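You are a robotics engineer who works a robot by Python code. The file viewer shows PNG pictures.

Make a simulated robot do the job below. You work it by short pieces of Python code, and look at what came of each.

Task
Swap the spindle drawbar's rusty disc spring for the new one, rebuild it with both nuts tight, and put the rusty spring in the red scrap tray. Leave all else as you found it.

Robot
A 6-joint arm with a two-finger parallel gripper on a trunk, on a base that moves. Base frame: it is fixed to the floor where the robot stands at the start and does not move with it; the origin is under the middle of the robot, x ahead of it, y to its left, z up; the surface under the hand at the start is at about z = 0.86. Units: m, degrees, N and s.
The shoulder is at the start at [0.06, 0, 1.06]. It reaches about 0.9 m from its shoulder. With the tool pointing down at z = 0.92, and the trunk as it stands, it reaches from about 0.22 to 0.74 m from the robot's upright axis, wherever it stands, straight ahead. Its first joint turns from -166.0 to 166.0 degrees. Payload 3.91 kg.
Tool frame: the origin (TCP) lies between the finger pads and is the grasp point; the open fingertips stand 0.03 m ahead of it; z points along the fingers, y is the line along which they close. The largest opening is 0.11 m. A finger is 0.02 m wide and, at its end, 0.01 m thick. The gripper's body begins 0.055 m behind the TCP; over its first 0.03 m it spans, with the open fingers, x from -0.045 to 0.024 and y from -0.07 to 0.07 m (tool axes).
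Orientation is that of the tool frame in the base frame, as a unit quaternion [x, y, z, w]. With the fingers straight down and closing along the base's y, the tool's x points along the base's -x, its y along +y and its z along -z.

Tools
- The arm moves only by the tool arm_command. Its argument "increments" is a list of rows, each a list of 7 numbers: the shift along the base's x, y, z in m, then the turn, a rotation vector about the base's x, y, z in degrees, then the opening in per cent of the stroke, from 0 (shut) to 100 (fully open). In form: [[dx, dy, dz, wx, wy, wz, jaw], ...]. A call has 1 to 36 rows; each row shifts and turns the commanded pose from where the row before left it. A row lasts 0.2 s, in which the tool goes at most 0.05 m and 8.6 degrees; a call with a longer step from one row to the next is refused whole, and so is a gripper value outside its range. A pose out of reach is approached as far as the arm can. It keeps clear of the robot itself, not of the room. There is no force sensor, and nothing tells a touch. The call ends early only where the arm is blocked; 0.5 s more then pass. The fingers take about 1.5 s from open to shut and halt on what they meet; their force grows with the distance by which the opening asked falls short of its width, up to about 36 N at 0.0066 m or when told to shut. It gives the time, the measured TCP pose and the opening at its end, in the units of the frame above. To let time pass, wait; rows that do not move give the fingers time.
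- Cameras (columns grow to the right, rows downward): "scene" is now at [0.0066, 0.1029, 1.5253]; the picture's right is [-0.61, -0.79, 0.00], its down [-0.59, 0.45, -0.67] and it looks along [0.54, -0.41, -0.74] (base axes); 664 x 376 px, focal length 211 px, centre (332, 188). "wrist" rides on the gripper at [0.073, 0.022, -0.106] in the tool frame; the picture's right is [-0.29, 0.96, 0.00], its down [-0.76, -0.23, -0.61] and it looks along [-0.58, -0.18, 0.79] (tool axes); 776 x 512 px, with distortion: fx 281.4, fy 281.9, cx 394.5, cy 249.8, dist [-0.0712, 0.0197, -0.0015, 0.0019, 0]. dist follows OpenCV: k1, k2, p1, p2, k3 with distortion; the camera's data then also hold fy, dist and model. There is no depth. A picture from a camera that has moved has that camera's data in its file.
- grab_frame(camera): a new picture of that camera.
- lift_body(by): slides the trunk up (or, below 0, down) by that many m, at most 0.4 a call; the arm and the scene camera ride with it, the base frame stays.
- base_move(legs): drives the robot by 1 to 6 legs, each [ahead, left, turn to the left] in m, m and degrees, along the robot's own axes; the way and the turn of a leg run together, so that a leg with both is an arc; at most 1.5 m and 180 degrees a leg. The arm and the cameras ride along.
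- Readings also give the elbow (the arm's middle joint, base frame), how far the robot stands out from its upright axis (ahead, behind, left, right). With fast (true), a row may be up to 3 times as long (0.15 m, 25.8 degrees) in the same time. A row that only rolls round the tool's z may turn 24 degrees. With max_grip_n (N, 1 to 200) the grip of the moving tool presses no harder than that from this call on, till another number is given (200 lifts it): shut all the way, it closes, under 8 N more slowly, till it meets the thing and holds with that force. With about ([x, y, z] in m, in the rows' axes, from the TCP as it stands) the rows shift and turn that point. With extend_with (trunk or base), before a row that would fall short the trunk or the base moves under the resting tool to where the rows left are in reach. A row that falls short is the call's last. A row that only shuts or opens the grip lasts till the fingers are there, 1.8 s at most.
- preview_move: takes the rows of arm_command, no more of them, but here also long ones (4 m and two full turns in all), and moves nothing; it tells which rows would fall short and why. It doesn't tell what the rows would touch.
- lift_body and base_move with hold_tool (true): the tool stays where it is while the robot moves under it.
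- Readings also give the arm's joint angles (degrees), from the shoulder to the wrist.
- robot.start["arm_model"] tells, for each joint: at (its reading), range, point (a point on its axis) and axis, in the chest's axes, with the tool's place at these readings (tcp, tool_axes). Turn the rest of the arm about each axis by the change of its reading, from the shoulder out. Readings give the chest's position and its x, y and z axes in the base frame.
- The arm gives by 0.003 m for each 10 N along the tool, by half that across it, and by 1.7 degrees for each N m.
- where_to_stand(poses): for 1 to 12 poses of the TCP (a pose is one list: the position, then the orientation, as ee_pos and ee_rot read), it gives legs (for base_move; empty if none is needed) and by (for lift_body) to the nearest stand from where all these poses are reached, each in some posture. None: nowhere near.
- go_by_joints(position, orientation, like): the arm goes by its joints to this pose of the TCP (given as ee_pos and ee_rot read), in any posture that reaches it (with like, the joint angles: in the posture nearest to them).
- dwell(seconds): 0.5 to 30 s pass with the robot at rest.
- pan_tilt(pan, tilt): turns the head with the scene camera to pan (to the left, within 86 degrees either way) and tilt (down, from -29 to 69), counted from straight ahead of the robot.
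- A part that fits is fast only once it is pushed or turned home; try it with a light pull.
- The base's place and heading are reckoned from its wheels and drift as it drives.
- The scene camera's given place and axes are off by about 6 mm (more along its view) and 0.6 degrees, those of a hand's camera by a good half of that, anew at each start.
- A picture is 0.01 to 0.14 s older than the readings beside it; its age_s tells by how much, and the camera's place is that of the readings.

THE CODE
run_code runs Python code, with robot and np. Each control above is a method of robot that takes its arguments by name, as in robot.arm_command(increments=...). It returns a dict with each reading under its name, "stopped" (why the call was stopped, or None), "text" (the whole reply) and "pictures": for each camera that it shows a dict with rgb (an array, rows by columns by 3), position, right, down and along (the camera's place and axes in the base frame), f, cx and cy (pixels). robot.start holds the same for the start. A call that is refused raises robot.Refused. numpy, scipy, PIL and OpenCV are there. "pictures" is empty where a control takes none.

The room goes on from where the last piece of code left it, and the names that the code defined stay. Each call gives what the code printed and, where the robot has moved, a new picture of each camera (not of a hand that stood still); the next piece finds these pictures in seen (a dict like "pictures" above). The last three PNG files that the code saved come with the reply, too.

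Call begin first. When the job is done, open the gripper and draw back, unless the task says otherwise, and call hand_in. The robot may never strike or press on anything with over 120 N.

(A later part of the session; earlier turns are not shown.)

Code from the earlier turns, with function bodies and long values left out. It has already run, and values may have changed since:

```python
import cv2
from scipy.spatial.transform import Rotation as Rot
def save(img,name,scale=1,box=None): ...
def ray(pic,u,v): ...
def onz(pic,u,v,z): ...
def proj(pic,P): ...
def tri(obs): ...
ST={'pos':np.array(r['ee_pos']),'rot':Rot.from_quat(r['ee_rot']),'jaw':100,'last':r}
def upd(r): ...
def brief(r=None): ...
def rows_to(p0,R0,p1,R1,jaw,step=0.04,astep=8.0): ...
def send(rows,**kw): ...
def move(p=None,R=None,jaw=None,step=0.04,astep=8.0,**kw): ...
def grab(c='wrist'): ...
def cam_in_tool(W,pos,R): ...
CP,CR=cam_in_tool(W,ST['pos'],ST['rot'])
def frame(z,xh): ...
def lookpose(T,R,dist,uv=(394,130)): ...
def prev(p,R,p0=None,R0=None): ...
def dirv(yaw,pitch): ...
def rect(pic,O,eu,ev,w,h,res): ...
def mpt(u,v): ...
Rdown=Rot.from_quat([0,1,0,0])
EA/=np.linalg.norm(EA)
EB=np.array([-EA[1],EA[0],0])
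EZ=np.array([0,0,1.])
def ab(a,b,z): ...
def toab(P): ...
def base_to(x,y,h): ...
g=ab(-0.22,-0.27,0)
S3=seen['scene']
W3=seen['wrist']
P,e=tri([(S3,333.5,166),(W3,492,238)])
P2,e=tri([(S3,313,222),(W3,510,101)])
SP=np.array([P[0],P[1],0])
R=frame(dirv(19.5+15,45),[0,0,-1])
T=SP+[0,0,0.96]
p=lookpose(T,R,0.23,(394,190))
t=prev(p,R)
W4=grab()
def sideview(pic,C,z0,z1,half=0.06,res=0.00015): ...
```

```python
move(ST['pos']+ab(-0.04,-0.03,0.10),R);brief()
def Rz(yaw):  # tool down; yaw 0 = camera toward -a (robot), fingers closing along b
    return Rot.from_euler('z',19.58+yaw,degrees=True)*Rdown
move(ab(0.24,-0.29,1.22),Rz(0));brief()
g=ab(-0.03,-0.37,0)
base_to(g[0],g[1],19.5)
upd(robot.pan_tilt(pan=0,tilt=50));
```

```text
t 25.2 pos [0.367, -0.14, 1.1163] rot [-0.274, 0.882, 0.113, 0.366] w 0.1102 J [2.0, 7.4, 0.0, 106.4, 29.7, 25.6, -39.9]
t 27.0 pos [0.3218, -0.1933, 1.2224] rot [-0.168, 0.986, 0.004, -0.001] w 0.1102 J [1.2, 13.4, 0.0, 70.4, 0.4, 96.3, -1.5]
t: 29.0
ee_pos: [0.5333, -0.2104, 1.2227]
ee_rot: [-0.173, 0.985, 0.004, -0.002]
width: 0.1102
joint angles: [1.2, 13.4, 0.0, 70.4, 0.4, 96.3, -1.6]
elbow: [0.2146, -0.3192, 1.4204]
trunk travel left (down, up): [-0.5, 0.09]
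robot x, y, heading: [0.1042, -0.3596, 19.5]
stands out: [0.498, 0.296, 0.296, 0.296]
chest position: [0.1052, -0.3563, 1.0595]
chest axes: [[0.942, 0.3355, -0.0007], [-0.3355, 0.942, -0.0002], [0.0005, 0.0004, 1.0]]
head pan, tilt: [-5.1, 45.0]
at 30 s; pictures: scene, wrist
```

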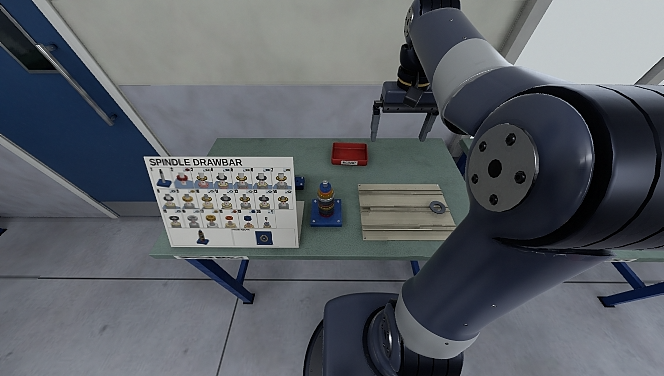

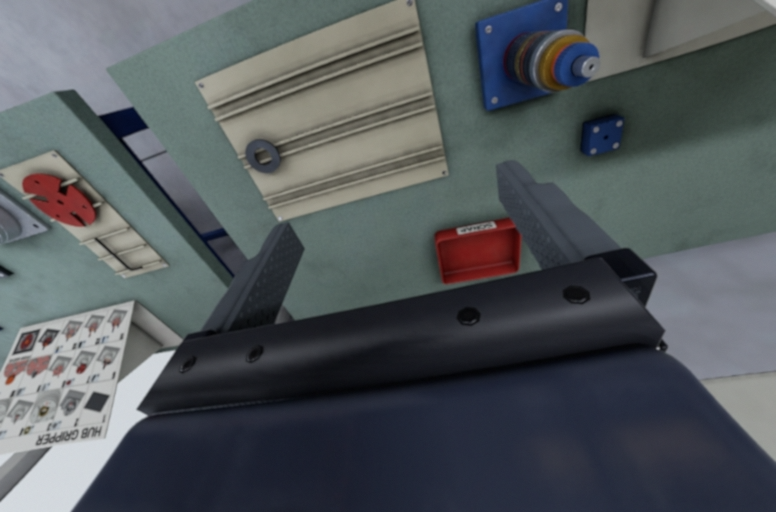

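```python
VIEWS=[]
def snap(store=True):
    W=grab(); W=dict(W); r=ST['last']
    Rc=np.stack([W['right'],W['down'],W['along']],1)
    W['tR']=Rot.from_matrix(Rc@CR.T); W['tp']=np.array(r['ee_pos']); 
    if store: VIEWS.append(W)
    return W
W=snap()
S5=seen['scene']
print('holder',toab(tri([(W,605,136),(W4,474,157)])[0]), 'pin',toab(tri([(W,590,67),(W4,431,281)])[0]), toab(tri([(W,590,67),(S5,325,182)])[0]))
print('manual TR',toab(tri([(W,776,9),(S5,292.5,157)])[0]), toab(onz(S5,299,247.5,0.86)))
ims=[]
for (a,b,z,yaw) in [(0.47,-0.50,1.05,0),(0.49,-0.28,1.12,0),(0.52,-0.30,1.12,90)]:
    move(ab(a,b,z),Rz(yaw));brief(); W=snap(); ims.append(W['rgb'])
    print(W['position']-(W['tp']+W['tR'].apply(CP)))
for i,im in enumerate(ims): save(im,'v%d.png'%i,2,(0,0,776,400))
```

```text
holder [ 0.5651 -0.071   0.8834] pin [ 0.4245 -0.1943  1.0398] [ 0.4228 -0.1965  1.0463]
manual TR [ 0.418  -0.1226  1.1283] [ 0.2976 -0.1087  0.86  ]
t 31.7 pos [0.6095, -0.3146, 1.0471] rot [-0.172, 0.985, 0.0, 0.0] w 0.1102 J [16.8, 27.8, 0.0, 82.0, -0.1, 70.2, -16.9]
[ 0.0008 -0.0018  0.0017]
t 33.3 pos [0.558, -0.1005, 1.1237] rot [-0.171, 0.985, -0.002, -0.001] w 0.1102 J [-11.3, 25.9, 0.0, 71.2, -0.3, 83.0, 11.2]
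[ 0.0007 -0.0002 -0.0006]
t 36.7 pos [0.589, -0.1078, 1.1181] rot [0.815, -0.58, -0.002, 0.003] w 0.1102 J [-8.4, 29.8, 0.0, 66.5, 0.0, 84.0, -81.1]
[0.     0.0001 0.0019]
at 37 s; pictures: scene, wrist, v0.png, v1.png, v2.png
```

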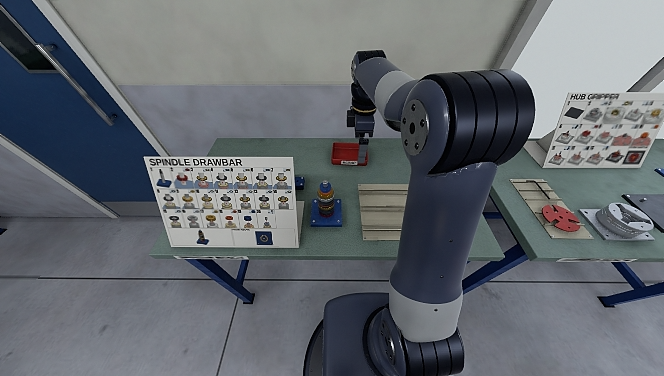

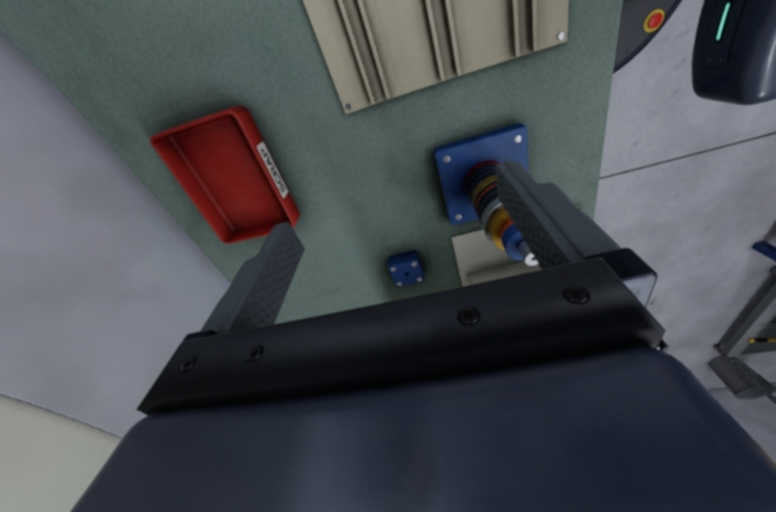

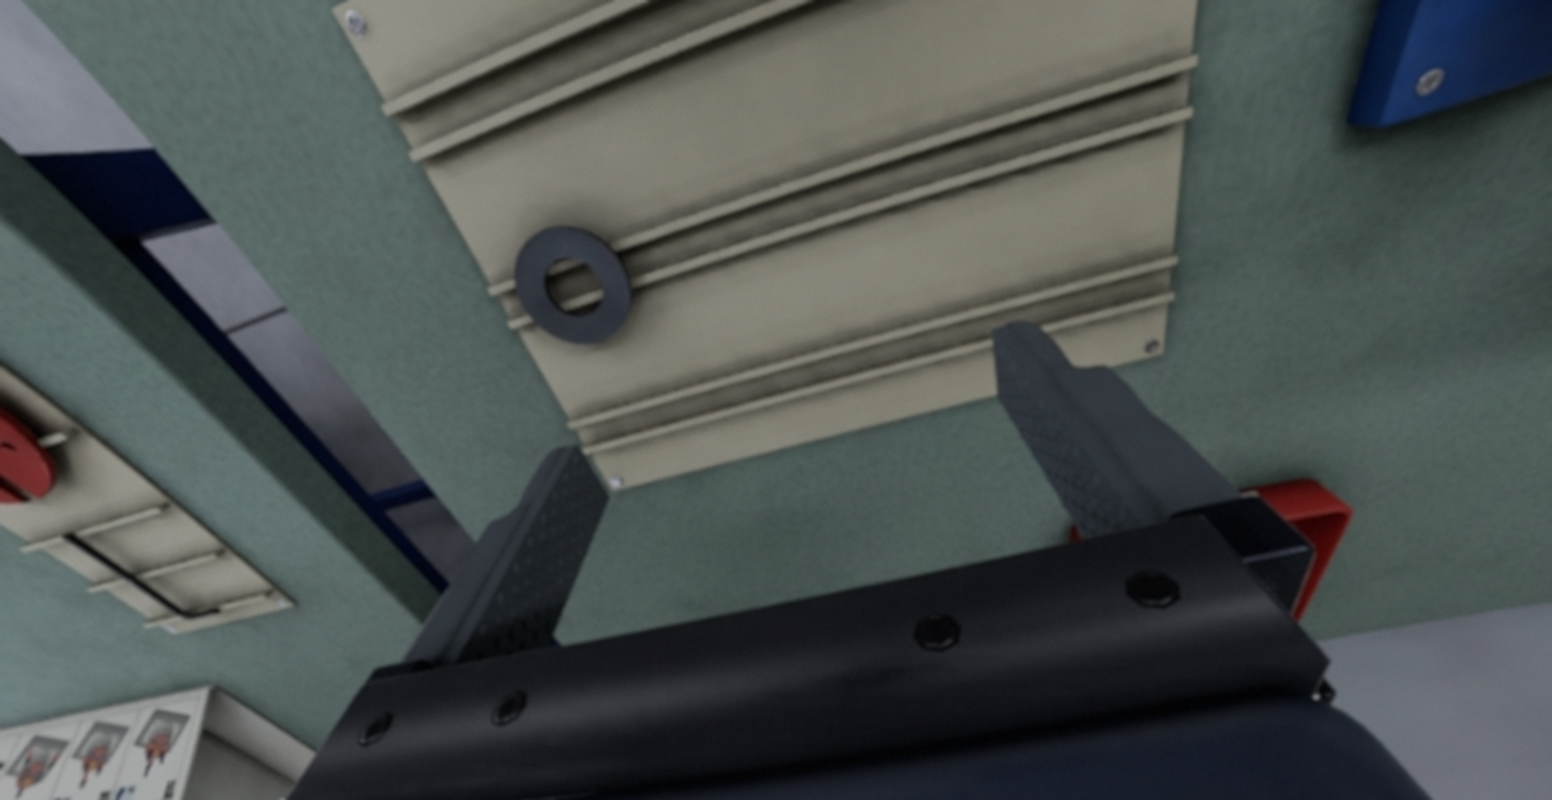

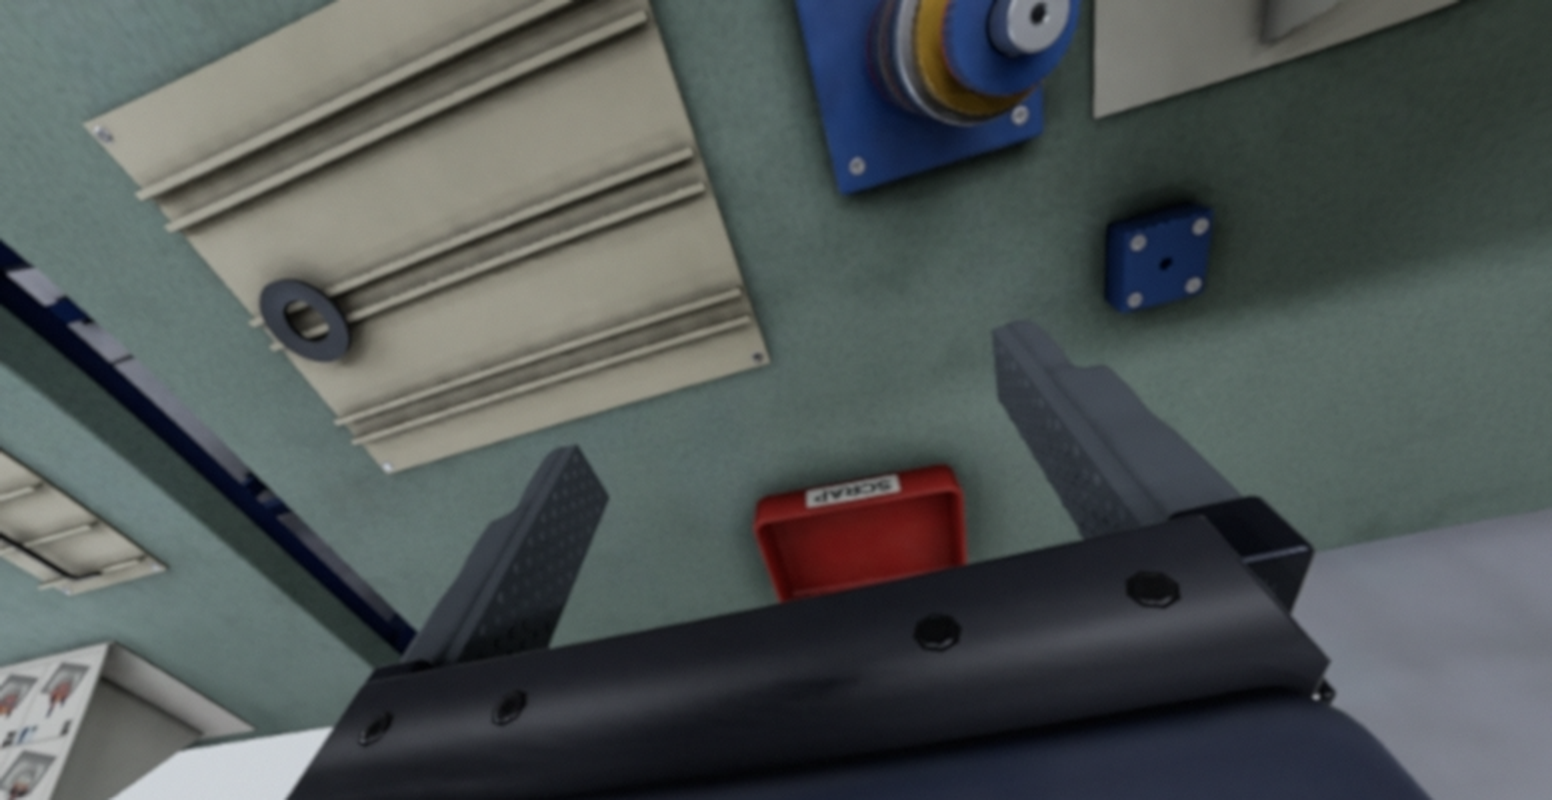

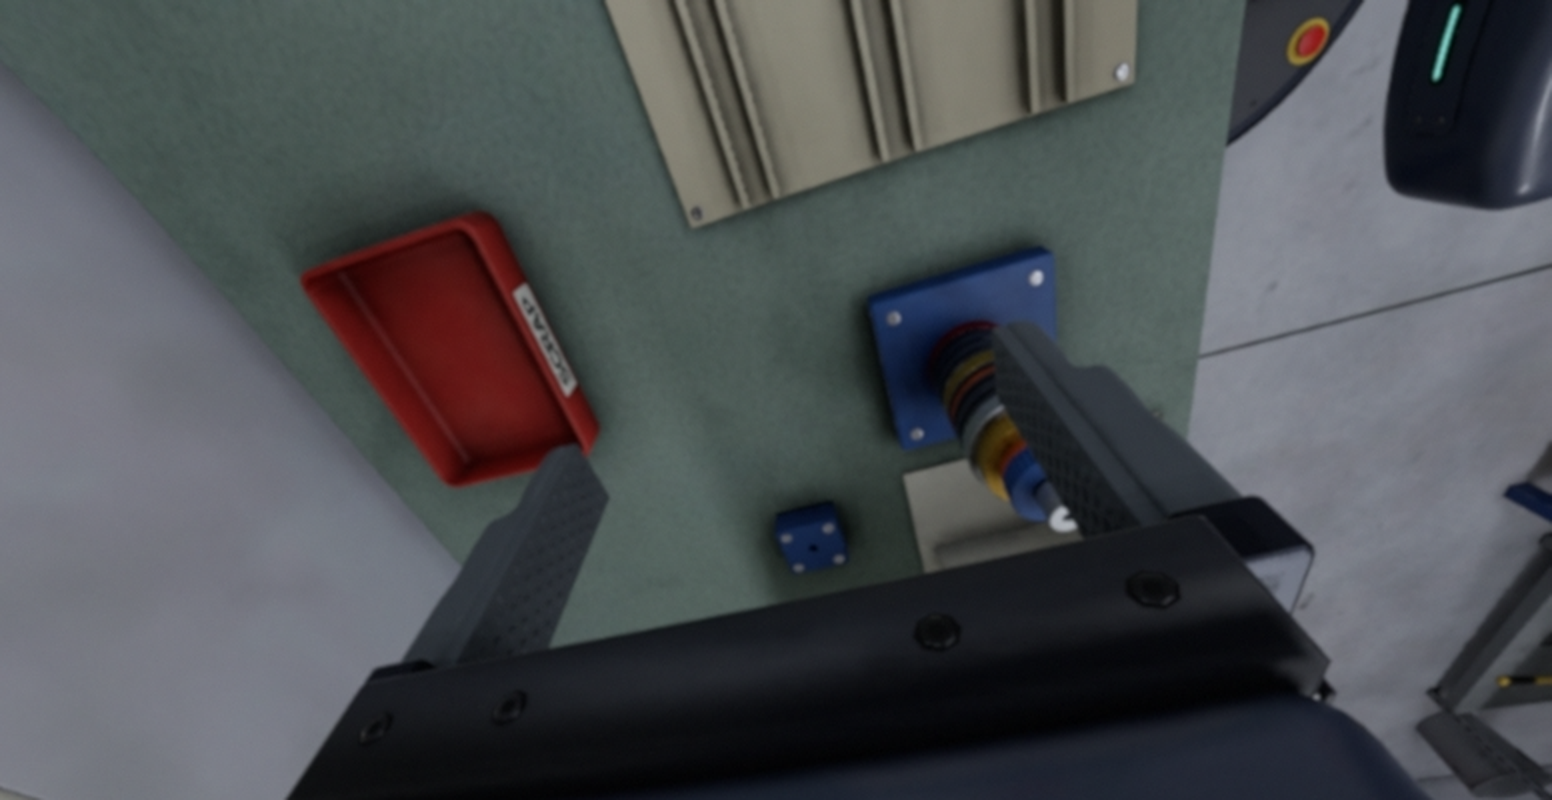

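```python
def meas(dw=0.5):
    r=upd(robot.dwell(seconds=dw)); return r
for i in range(2):
    r=meas(); brief()
for row in ([0,0,0,0,0,0,100],[0,0,0.01,0,0,0,100],[0,0,-0.01,0,0,0,100],[0.01,0,0,0,0,0,100],[-0.01,0,0,0,0,0,100],[0,0.001,0,0,0,0,100],[0,-0.001,0,0,0,0,100],[0,0,0,0,0,0,100]):
    r=send([row]); a=np.array(r['ee_pos']); r=meas(); W=grab(); print(row[:3],a,r['ee_pos'],W['position'],W['along'],r['chest position'])
```

```text
t 37.2 pos [0.5891, -0.1078, 1.1179] rot [0.814, -0.58, -0.002, 0.002] w 0.1102 J [-8.4, 29.8, 0.0, 66.5, 0.0, 84.0, -81.1]
t 37.7 pos [0.5891, -0.1078, 1.1178] rot [0.814, -0.58, -0.002, 0.002] w 0.1102 J [-8.4, 29.8, 0.0, 66.5, 0.0, 84.0, -81.1]
[0, 0, 0] [ 0.5891 -0.1078  1.1178] [0.5891, -0.1078, 1.1179] [ 0.5921 -0.184   1.226 ] [-0.029   0.6045 -0.7961] [0.1051, -0.3558, 1.0595]
[0, 0, 0.01] [ 0.5891 -0.1067  1.128 ] [0.5891, -0.1067, 1.1278] [ 0.5924 -0.1837  1.2348] [-0.0276  0.6042 -0.7963] [0.1051, -0.3558, 1.0595]
[0, 0, -0.01] [ 0.5886 -0.1087  1.1181] [0.5885, -0.1087, 1.1185] [ 0.5933 -0.1833  1.2257] [-0.0284  0.6045 -0.796 ] [0.1051, -0.3558, 1.0595]
[0.01, 0, 0] [ 0.5991 -0.1078  1.1178] [0.5989, -0.1078, 1.1179] [ 0.603  -0.1838  1.2247] [-0.0277  0.606  -0.795 ] [0.1051, -0.3558, 1.0595]
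[-0.01, 0, 0] [ 0.5892 -0.1085  1.1183] [0.5895, -0.1083, 1.118] [ 0.5932 -0.1845  1.2238] [-0.0287  0.6051 -0.7956] [0.1051, -0.3558, 1.0595]
[0, 0.001, 0] [ 0.5884 -0.1077  1.1185] [0.5884, -0.1077, 1.1185] [ 0.5928 -0.1818  1.225 ] [-0.0303  0.6044 -0.7962] [0.1051, -0.3558, 1.0595]
[0, -0.001, 0] [ 0.5883 -0.108   1.1189] [0.5898, -0.1088, 1.1192] [ 0.5917 -0.1831  1.2268] [-0.0272  0.6044 -0.7962] [0.1051, -0.3558, 1.0595]
[0, 0, 0] [ 0.5898 -0.1088  1.1192] [0.5898, -0.1088, 1.1191] [ 0.5917 -0.1831  1.2267] [-0.0273  0.6044 -0.7962] [0.1051, -0.3558, 1.0595]
at 45 s; pictures: scene, wrist
```

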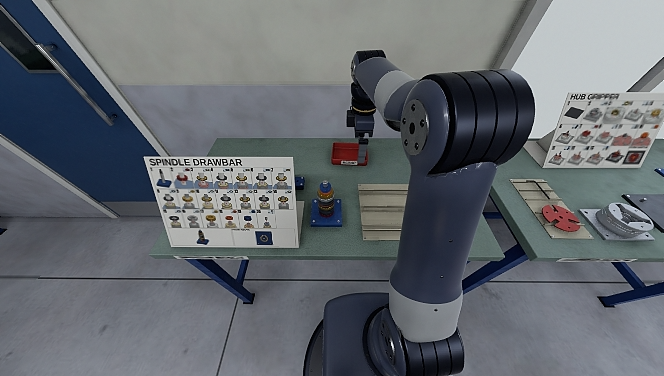

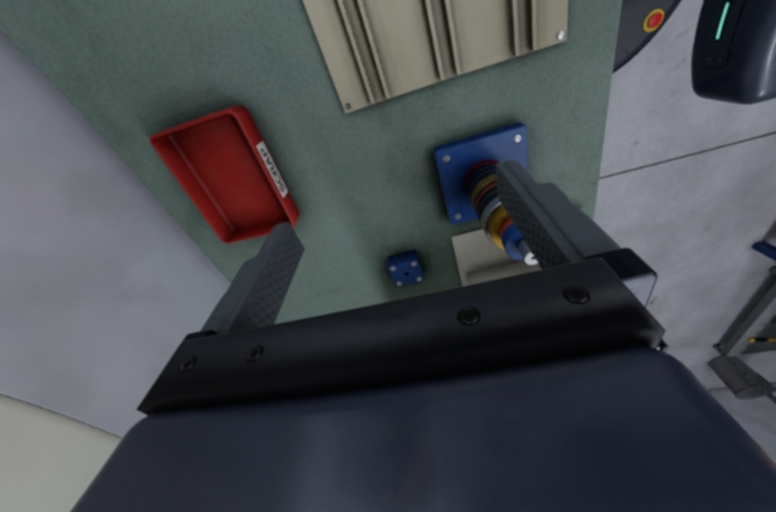

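```python
CMD={'p':np.array([0.5891,-0.1081,1.1184]),'R':Rot.from_quat([0.8143,-0.5803,-0.002,0.002])}
LOG=[]
def send(rows,**kw):
    for i in range(0,len(rows),36):
        ch=[[float(x) for x in q] for q in rows[i:i+36]]
        r=upd(robot.arm_command(increments=ch,**kw))
        for q in ch:
            CMD['p']=CMD['p']+np.array(q[:3]); CMD['R']=Rot.from_rotvec(q[3:6],degrees=True)*CMD['R']; ST['jaw']=q[6]
        if r.get('stopped'):
            print(r['text']); CMD['p']=ST['pos'].copy(); CMD['R']=ST['rot']; raise RuntimeError('stopped: '+str(r['stopped']))
    return r
def move(p=None,R=None,jaw=None,step=0.04,astep=8.0,**kw):
    j=ST['jaw'] if jaw is None else jaw
    p=CMD['p'] if p is None else p; R=CMD['R'] if R is None else R
    return send(rows_to(CMD['p'],CMD['R'],p,R,j,step,astep),**kw)
def err():
    return toab(ST['pos']-CMD['p'])*1000, toab((ST['rot']*CMD['R'].inv()).as_rotvec(degrees=True))
def st(tag=''):
    e,w=err(); r=ST['last']
    print(tag,'t',r['t'],'cmd',toab(CMD['p']),'err mm',np.round(e,1),'deg',np.round(w,2),'w',r['width'],'J',r['joint angles'])
def snap(store=True,settle=True):
    if settle: meas()
    W=dict(grab())
    Rc=np.stack([W['right'],W['down'],W['along']],1)
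    W['cR']=Rot.from_matrix(Rc@CR.T); W['cp']=W['position']-W['cR'].apply(CP)
    W['tp']=ST['pos'].copy(); W['tR']=ST['rot']; W['cmdp']=CMD['p'].copy(); W['cmdR']=CMD['R']; W['w']=ST['last']['width']
    if store: VIEWS.append(W)
    return W
move(ab(0.45,-0.30,1.24),Rz(90)); move(ab(0.29,-0.22,1.26),Rz(90)); upd(robot.pan_tilt(pan=5,tilt=30)); st()
def handview(S,name):
    # rectify on the plane through the TCP facing the camera (vertical plane)
    C=CMD['p']; d=C-S['position'];d[2]=0;d/=np.linalg.norm(d); e=np.array([d[1],-d[0],0])
    im=rect(S,C+0.26*EZ-0.15*e,e,-EZ,0.30,0.32,0.0004).copy()
    for k in range(0,31,2):
        x=int(k*0.01/0.0004); cv2.line(im,(x,0),(x,12 if (k-15)%5 else 25),(255,0,0),1)
    cv2.line(im,(375,0),(375,800),(255,255,0),1)
    print(name,'view dir',toab(d))
    return im
ims=[]
for yaw in (90,0):
    move(None,Rz(yaw)); meas(); S=grab('scene'); ims.append(handview(S,yaw)); st()
save(np.hstack(ims),'a.png')
```

```text
t 49.4 cmd [ 0.29 -0.22  1.26] err mm [-2.3  1.9  1. ] deg [ 0.48 -0.08  0.05] w 0.1102 J [-31.2, -2.1, 0.0, 79.7, 0.3, 102.0, -58.8]
90 view dir [ 0.9992 -0.0391  0.    ]
 t 50.7 cmd [ 0.29 -0.22  1.26] err mm [ 0.   1.4 -0.7] deg [ 0.48 -0.08  0.05] w 0.1102 J [-31.0, -2.0, 0.0, 79.7, 0.3, 102.0, -58.9]
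0 view dir [ 0.9992 -0.0391  0.    ]
 t 54.0 cmd [ 0.29 -0.22  1.26] err mm [ 0.4  1.3 -1.1] deg [-0.21  0.15  0.23] w 0.1102 J [-31.1, -1.6, 0.0, 79.2, 0.0, 102.5, 30.9]
at 54 s; pictures: scene, wrist, a.png
```

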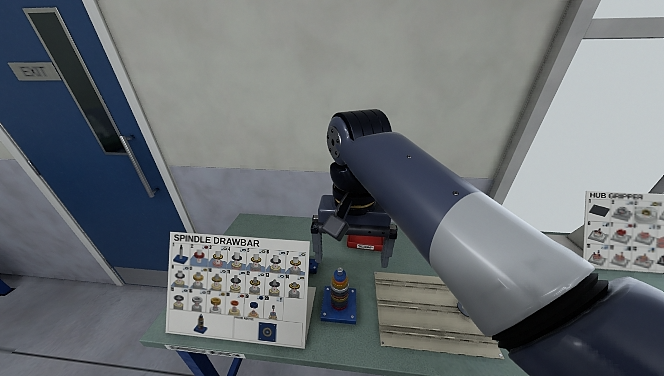

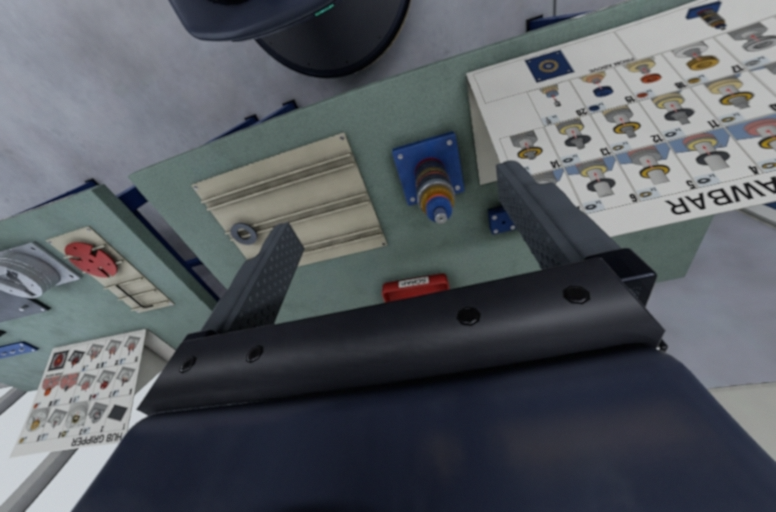

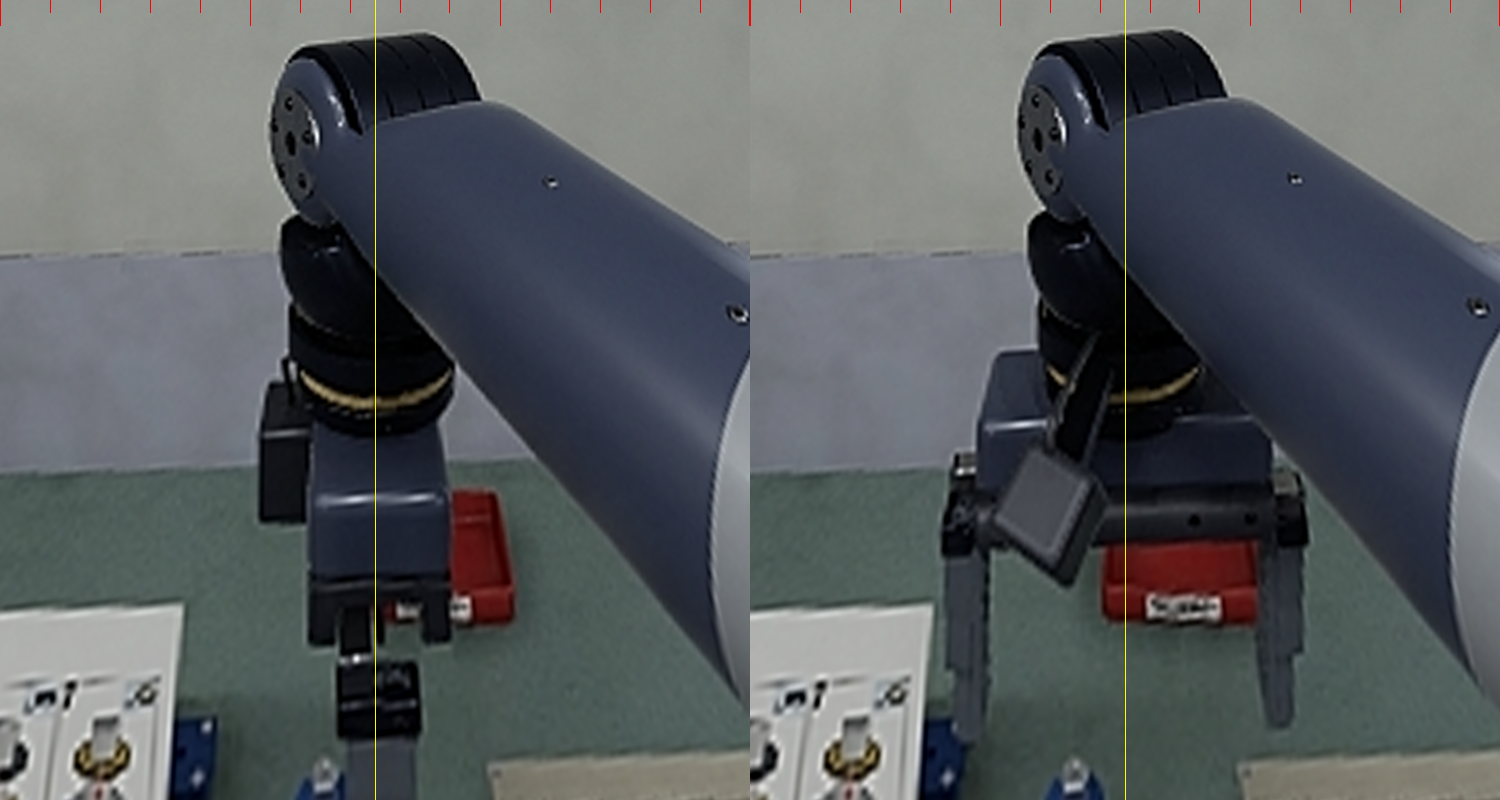

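```python
VIEWS.clear()
def Rt(yaw,ta=0,tb=0):  # extra tilt about a and b axes
    return Rot.from_rotvec(EA*ta+EB*tb,degrees=True)*Rz(yaw)
upd(robot.pan_tilt(pan=5,tilt=45))
plan=[(0.40,-0.25,1.22,0,0,0),(0.42,-0.29,1.12,0,0,0),(0.42,-0.30,1.10,45,0,0),(0.43,-0.27,1.10,90,0,0),(0.44,-0.30,1.10,135,0,0),(0.45,-0.30,1.10,170,0,0),
(0.52,-0.30,1.06,130,0,0),(0.54,-0.28,1.00,90,0,0),(0.50,-0.36,1.00,90,20,0),(0.45,-0.38,1.00,60,15,0),(0.45,-0.42,1.06,0,0,0),(0.42,-0.45,1.10,-50,0,0),(0.46,-0.50,1.00,0,0,0),(0.46,-0.48,1.10,90,-15,0),(0.46,-0.45,1.12,170,0,10),(0.45,-0.30,1.15,90,0,0)]
for a,b,z,y,ta,tb in plan:
    R=Rt(y,ta,tb)
    if np.degrees((R*CMD['R'].inv()).magnitude())>170: move(None,Rz(60))
    move(ab(a,b,z),R); snap(); st(len(VIEWS)-1)
def sheet(ims,n,name,scale=1):
    while len(ims)%n: ims=ims+[np.zeros_like(ims[0])]
    save(np.vstack([np.hstack(ims[i:i+n]) for i in range(0,len(ims),n)]),name,scale)
sheet([v['rgb'][:340] for v in VIEWS[:8]],2,'a.png'); sheet([v['rgb'][:340] for v in VIEWS[8:]],2,'b.png')
```

```text
0 t 57.0 cmd [ 0.4  -0.25  1.22] err mm [-1.3  1.5 -0.1] deg [-0.21  0.15  0.23] w 0.1102 J [-18.6, 11.4, 0.0, 73.0, 0.0, 95.6, 18.3]
1 t 58.6 cmd [ 0.42 -0.29  1.12] err mm [-0.4  0.7  1.6] deg [-0.21  0.15  0.23] w 0.1102 J [-12.0, 14.9, 0.0, 86.0, 0.0, 79.1, 11.7]
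2 t 60.6 cmd [ 0.42 -0.3   1.1 ] err mm [0.7 0.5 0.6] deg [-0.04 -0.36  0.35] w 0.1102 J [-10.6, 15.6, 0.0, 88.9, 0.0, 75.3, -34.7]
3 t 62.8 cmd [ 0.43 -0.27  1.1 ] err mm [1.4 1.9 2.1] deg [0.28 0.2  0.21] w 0.1102 J [-14.3, 18.2, 0.0, 85.6, 0.3, 76.2, -76.0]
4 t 64.9 cmd [ 0.44 -0.3   1.1 ] err mm [-0.1  1.   0.9] deg [0.44 0.27 0.35] w 0.1102 J [-9.8, 18.6, 0.0, 85.0, 0.4, 76.5, -125.7]
5 t 66.7 cmd [ 0.45 -0.3   1.1 ] err mm [-0.4 -1.1  1. ] deg [0.14 0.08 0.29] w 0.1102 J [-9.5, 20.1, 0.0, 83.2, 0.2, 76.8, -160.7]
6 t 69.4 cmd [ 0.52 -0.3   1.06] err mm [ 1.  -0.2 -1.2] deg [0.04 0.25 0.04] w 0.1102 J [-8.2, 32.5, 0.0, 72.7, 0.1, 74.9, -121.9]
7 t 71.4 cmd [ 0.54 -0.28  1.  ] err mm [-1.3  0.1  0.9] deg [ 0.2  -0.28  0.21] w 0.1102 J [-10.2, 39.2, 0.0, 72.9, 0.1, 67.6, -80.0]
8 t 72.9 cmd [ 0.5  -0.36  1.  ] err mm [-0.   1.5  2.5] deg [ 0.14 -0.18  0.07] w 0.1102 J [7.3, 34.2, 0.0, 83.5, 21.9, 66.4, -106.9]
9 t 75.0 cmd [ 0.45 -0.38  1.  ] err mm [-0.2 -0.2  0.5] deg [ 0.2  -0.44  0.3 ] w 0.1102 J [8.7, 27.4, 0.0, 93.6, 17.2, 62.1, -77.6]
10 t 77.6 cmd [ 0.45 -0.42  1.06] err mm [0.2 0.5 0.5] deg [-0.34  0.06  0.12] w 0.1102 J [6.6, 21.8, 0.0, 88.0, -0.3, 70.1, -6.5]
11 t 80.0 cmd [ 0.42 -0.45  1.1 ] err mm [0.1 1.4 1.8] deg [-0.22  0.29  0.26] w 0.1102 J [11.5, 15.9, 0.0, 88.3, -0.2, 75.9, 38.4]
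12 t 82.4 cmd [ 0.46 -0.5   1.  ] err mm [-1.3  0.   0.9] deg [-0.13 -0.09  0.  ] w 0.1102 J [17.1, 29.9, 0.0, 87.9, -0.1, 62.0, -17.1]
13 t 85.8 cmd [ 0.46 -0.48  1.1 ] err mm [ 0.1 -0.7  0.5] deg [ 0.31 -0.09  0.14] w 0.1102 J [7.8, 21.5, 0.0, 82.7, -15.1, 74.1, -94.0]
14 t 88.7 cmd [ 0.46 -0.45  1.12] err mm [ 2.1 -0.5 -2.1] deg [-1.85 -1.59 -7.13] w 0.1102 J [9.7, 25.7, 0.0, 72.9, -2.0, 89.7, -172.3]
15 t 92.0 cmd [ 0.45 -0.3   1.15] err mm [ 1.1 -1.3 -2.1] deg [-1.85  0.24 -7.24] w 0.1102 J [-10.4, 18.7, 0.0, 76.6, -1.6, 85.3, -72.2]
at 92 s; pictures: scene, wrist, a.png, b.png
```

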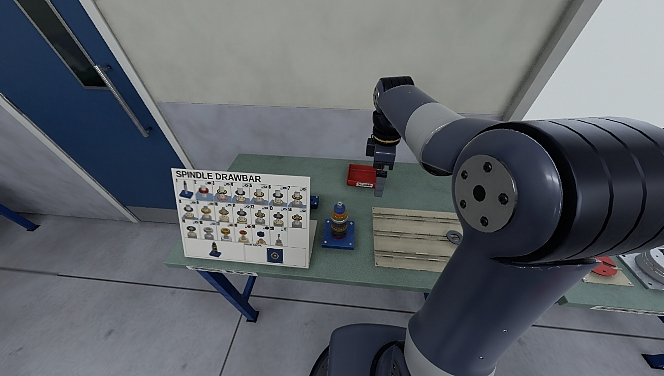

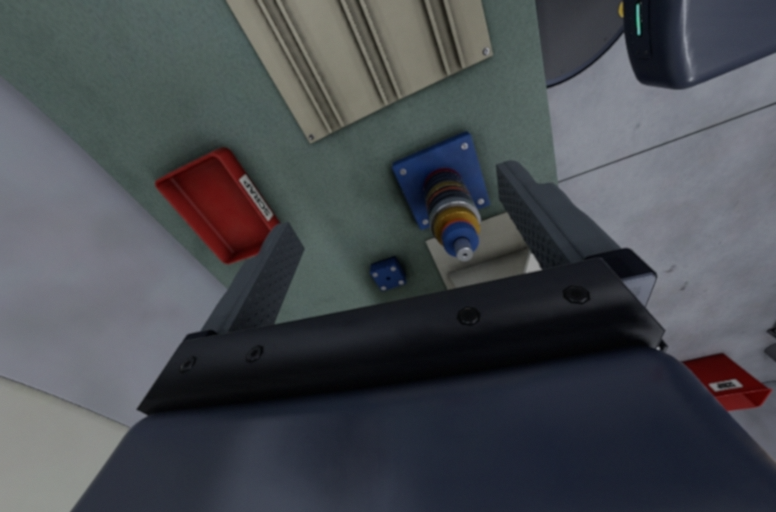

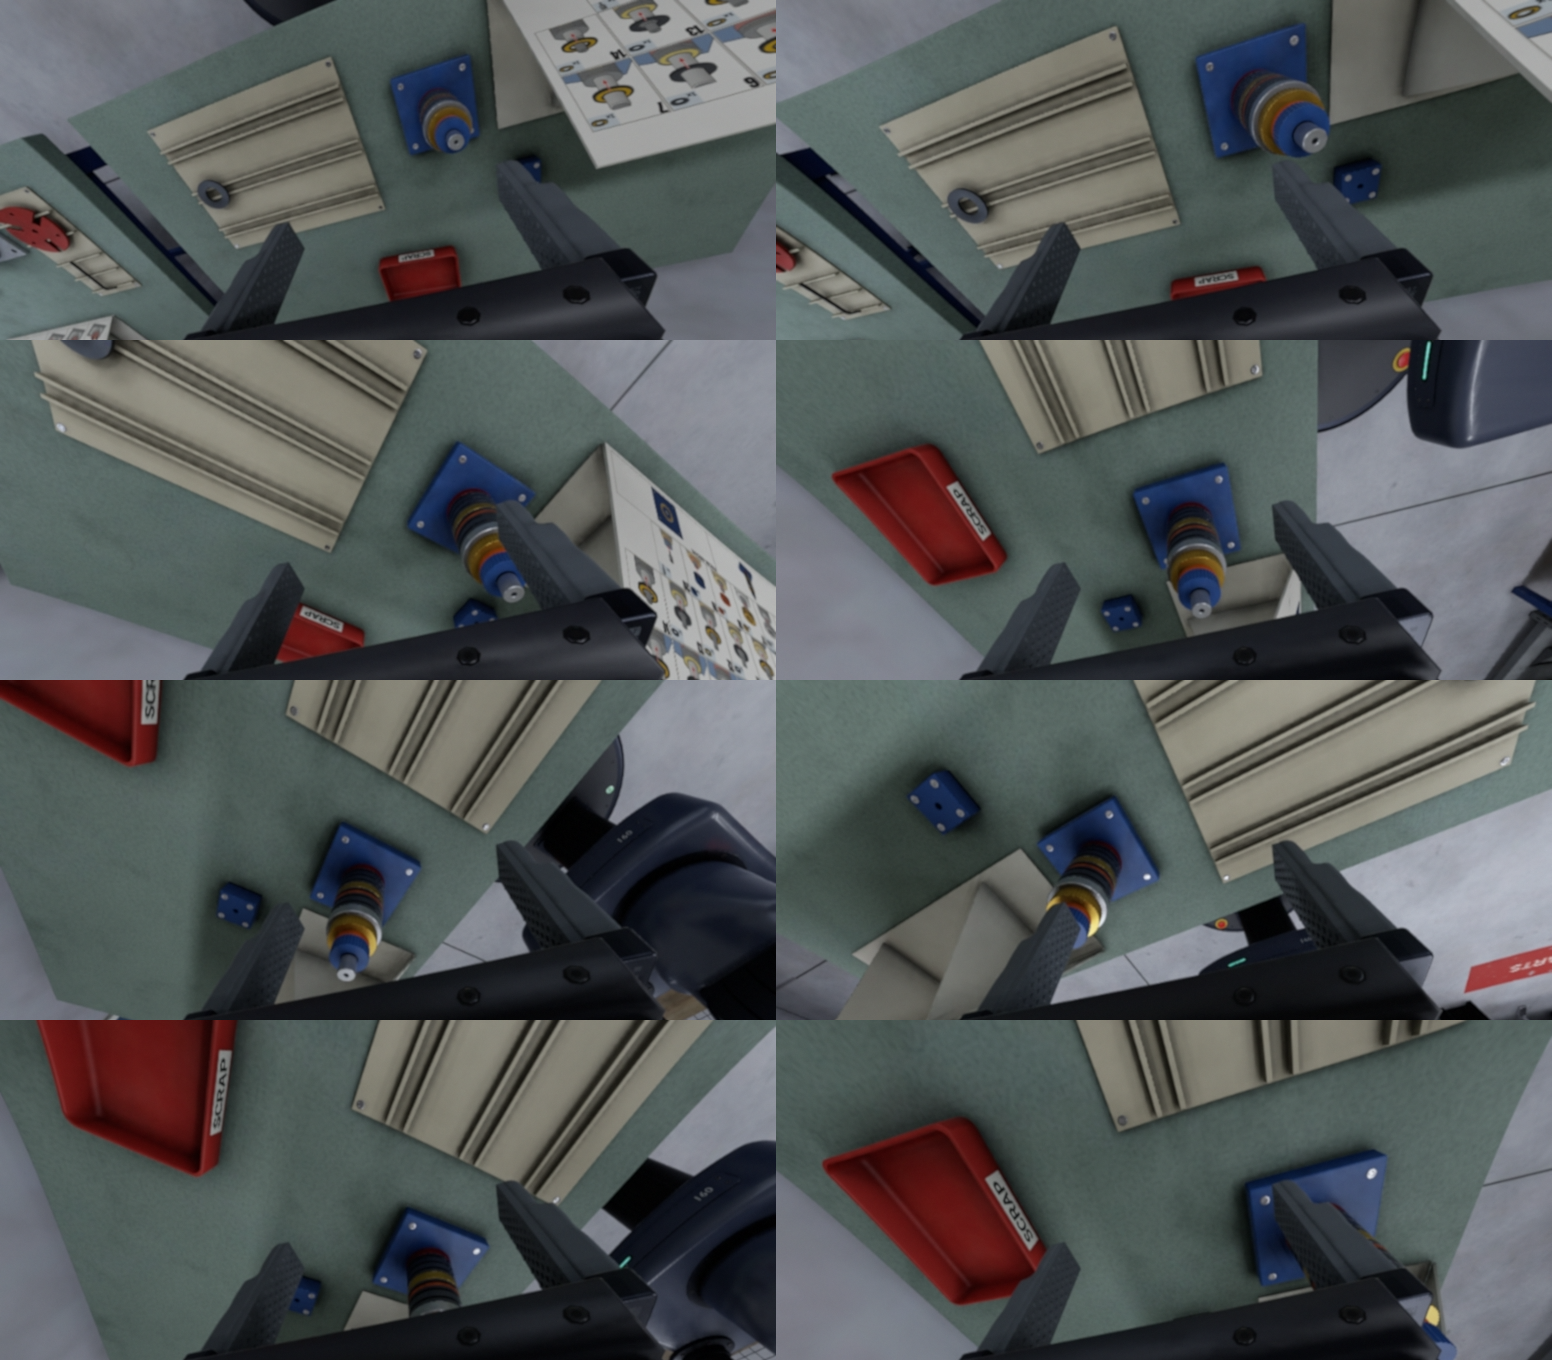

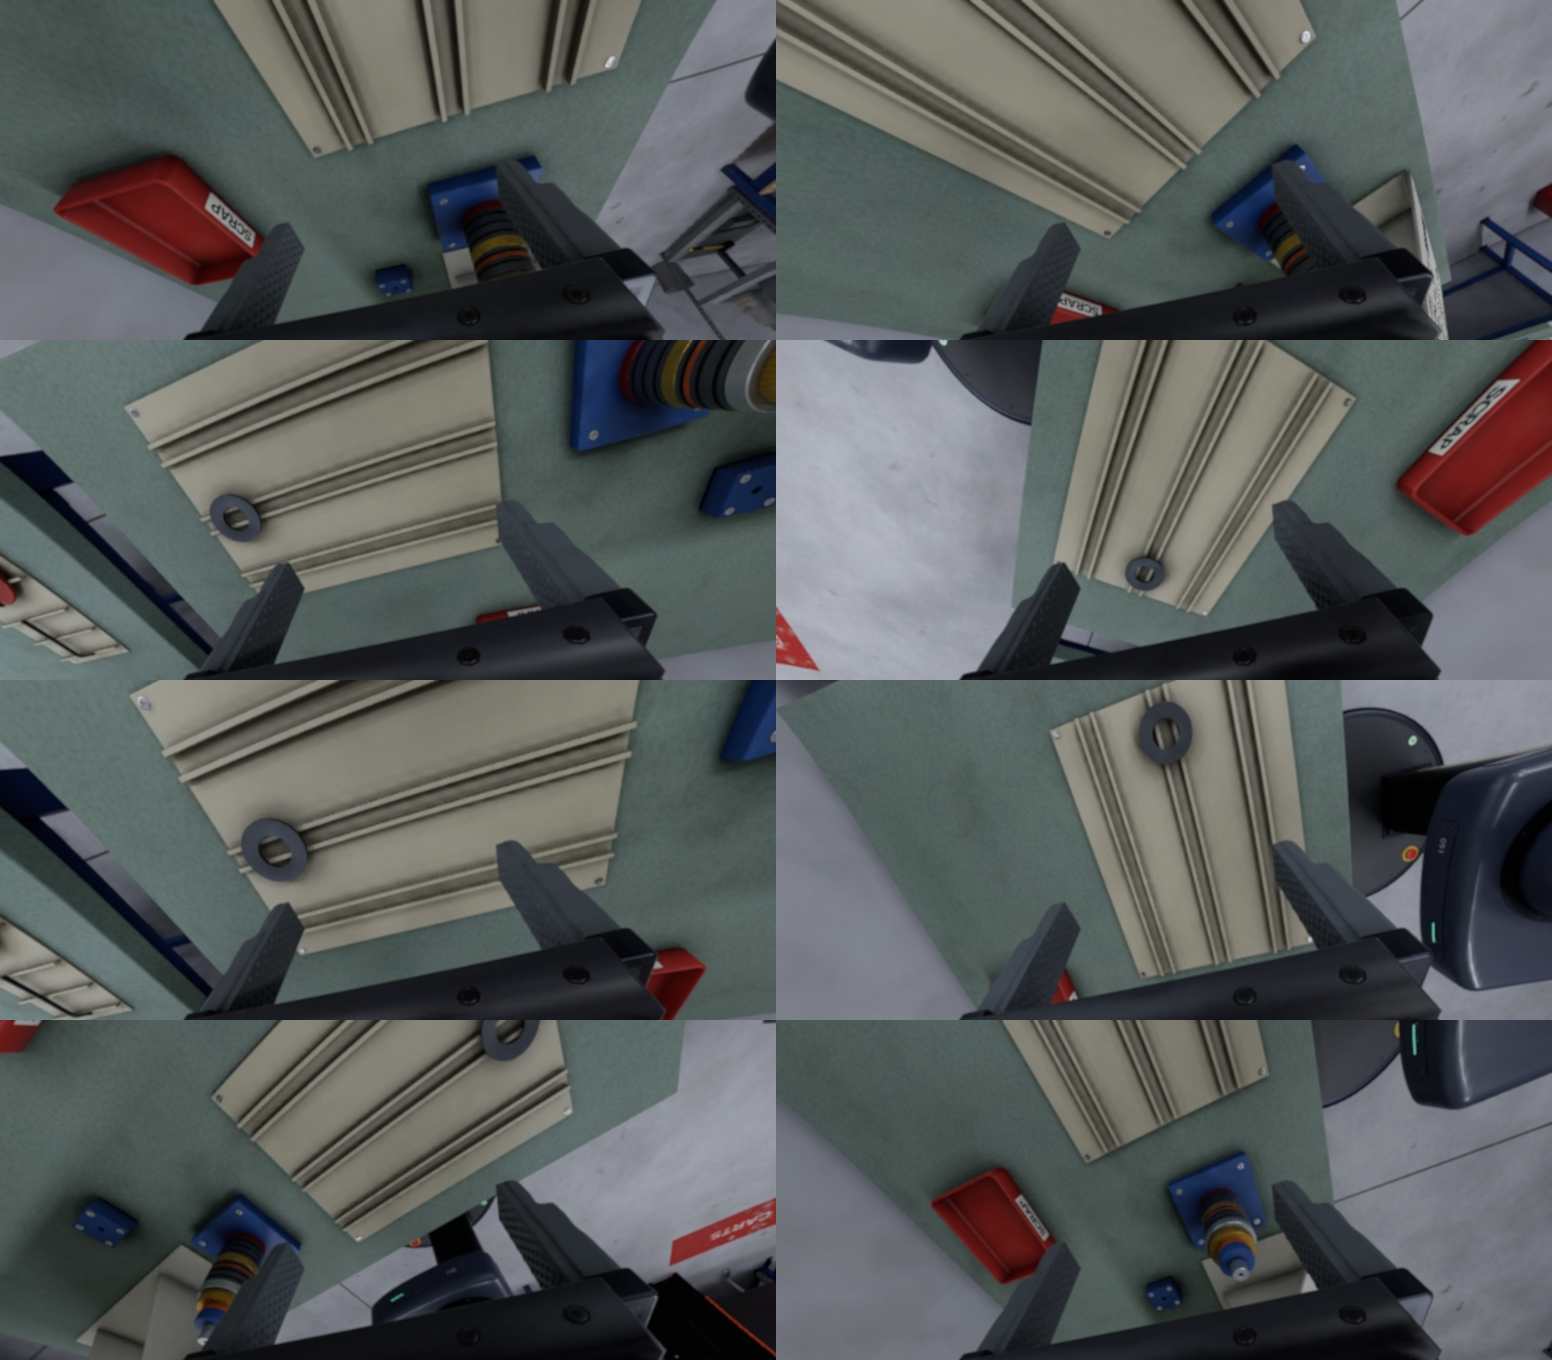

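```python
def resync():
    meas(); W=snap(False,False); CMD['p']=(W['tp']+W['cp'])/2; CMD['R']=Rot.concatenate([W['tR'],W['cR']]).mean()
resync(); move(ab(0.45,-0.30,1.15),Rz(90)); meas(); st()
V=VIEWS
F={}
def t_(o):
    P,e=tri([(V[i],u,v) for i,u,v in o]); return P
F['pFR']=t_([(0,400,87),(1,433,67),(2,462,119),(3,438,140),(4,409,192),(7,595,153)])
F['pFL']=t_([(0,462,67),(1,518,40),(2,522,157),(3,455,205)])
F['pBR']=t_([(0,415,146),(1,447,146),(2,420,184),(3,372,161),(4,345,160),(7,490,180)])
F['pBL']=t_([(4,319,212),(5,273,168),(7,496,256)])
F['pin']=t_([(0,456,142),(1,537,140),(2,514,253),(3,425,270),(4,346,294)])
F['hole']=t_([(1,581,183),(3,346,277),(4,237,231),(5,162,126),(10,756,151)])
F['tFL']=t_([(0,328,64),(1,337,36),(3,480,30),(4,486,148),(5,450,198)])
F['tBL']=t_([(1,398,222),(2,327,208),(3,263,105),(4,293,30),(7,346,101)])
F['tFR']=t_([(0,152,133),(1,111,130),(10,135,73),(12,145,24),(5,729,82)])
F['tBR']=t_([(2,61,88),(12,301,271),(13,280,55)])
for k,v in F.items(): print(k,toab(v))
for n,(da,db) in dict(h1=(1,1),h2=(1,-1),h3=(-1,1),h4=(-1,-1)).items(): F[n]=F['hole']+ab(da*0.0145,db*0.0145,0)
def topview(pic,C,half,res):
    return rect(pic,C+EA*half+EB*half,-EB,-EA,2*half,2*half,res)
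sheet([topview(V[i],F['hole'],0.03,0.0002) for i in (1,3,4,5,14,15)],3,'a.png')
```

```text
t 93.5 cmd [ 0.45 -0.3   1.15] err mm [-1.7  1.5  0.7] deg [-0.09 -0.07  0.21] w 0.1102 J [-9.9, 18.0, 0.0, 77.2, 0.0, 84.7, -80.2]
pFR [ 0.3822 -0.2355  0.8786]
pFL [ 0.3809 -0.1474  0.8781]
pBR [ 0.4684 -0.2354  0.8785]
pBL [ 0.4731 -0.1533  0.8868]
pin [ 0.4263 -0.1912  1.038 ]
hole [ 0.5684 -0.0683  0.8823]
tFL [ 0.3246 -0.3243  0.8613]
tBL [ 0.569  -0.3266  0.858 ]
tFR [ 0.322  -0.6488  0.8594]
tBR [ 0.5654 -0.6467  0.865 ]
at 94 s; pictures: scene, wrist, a.png
```

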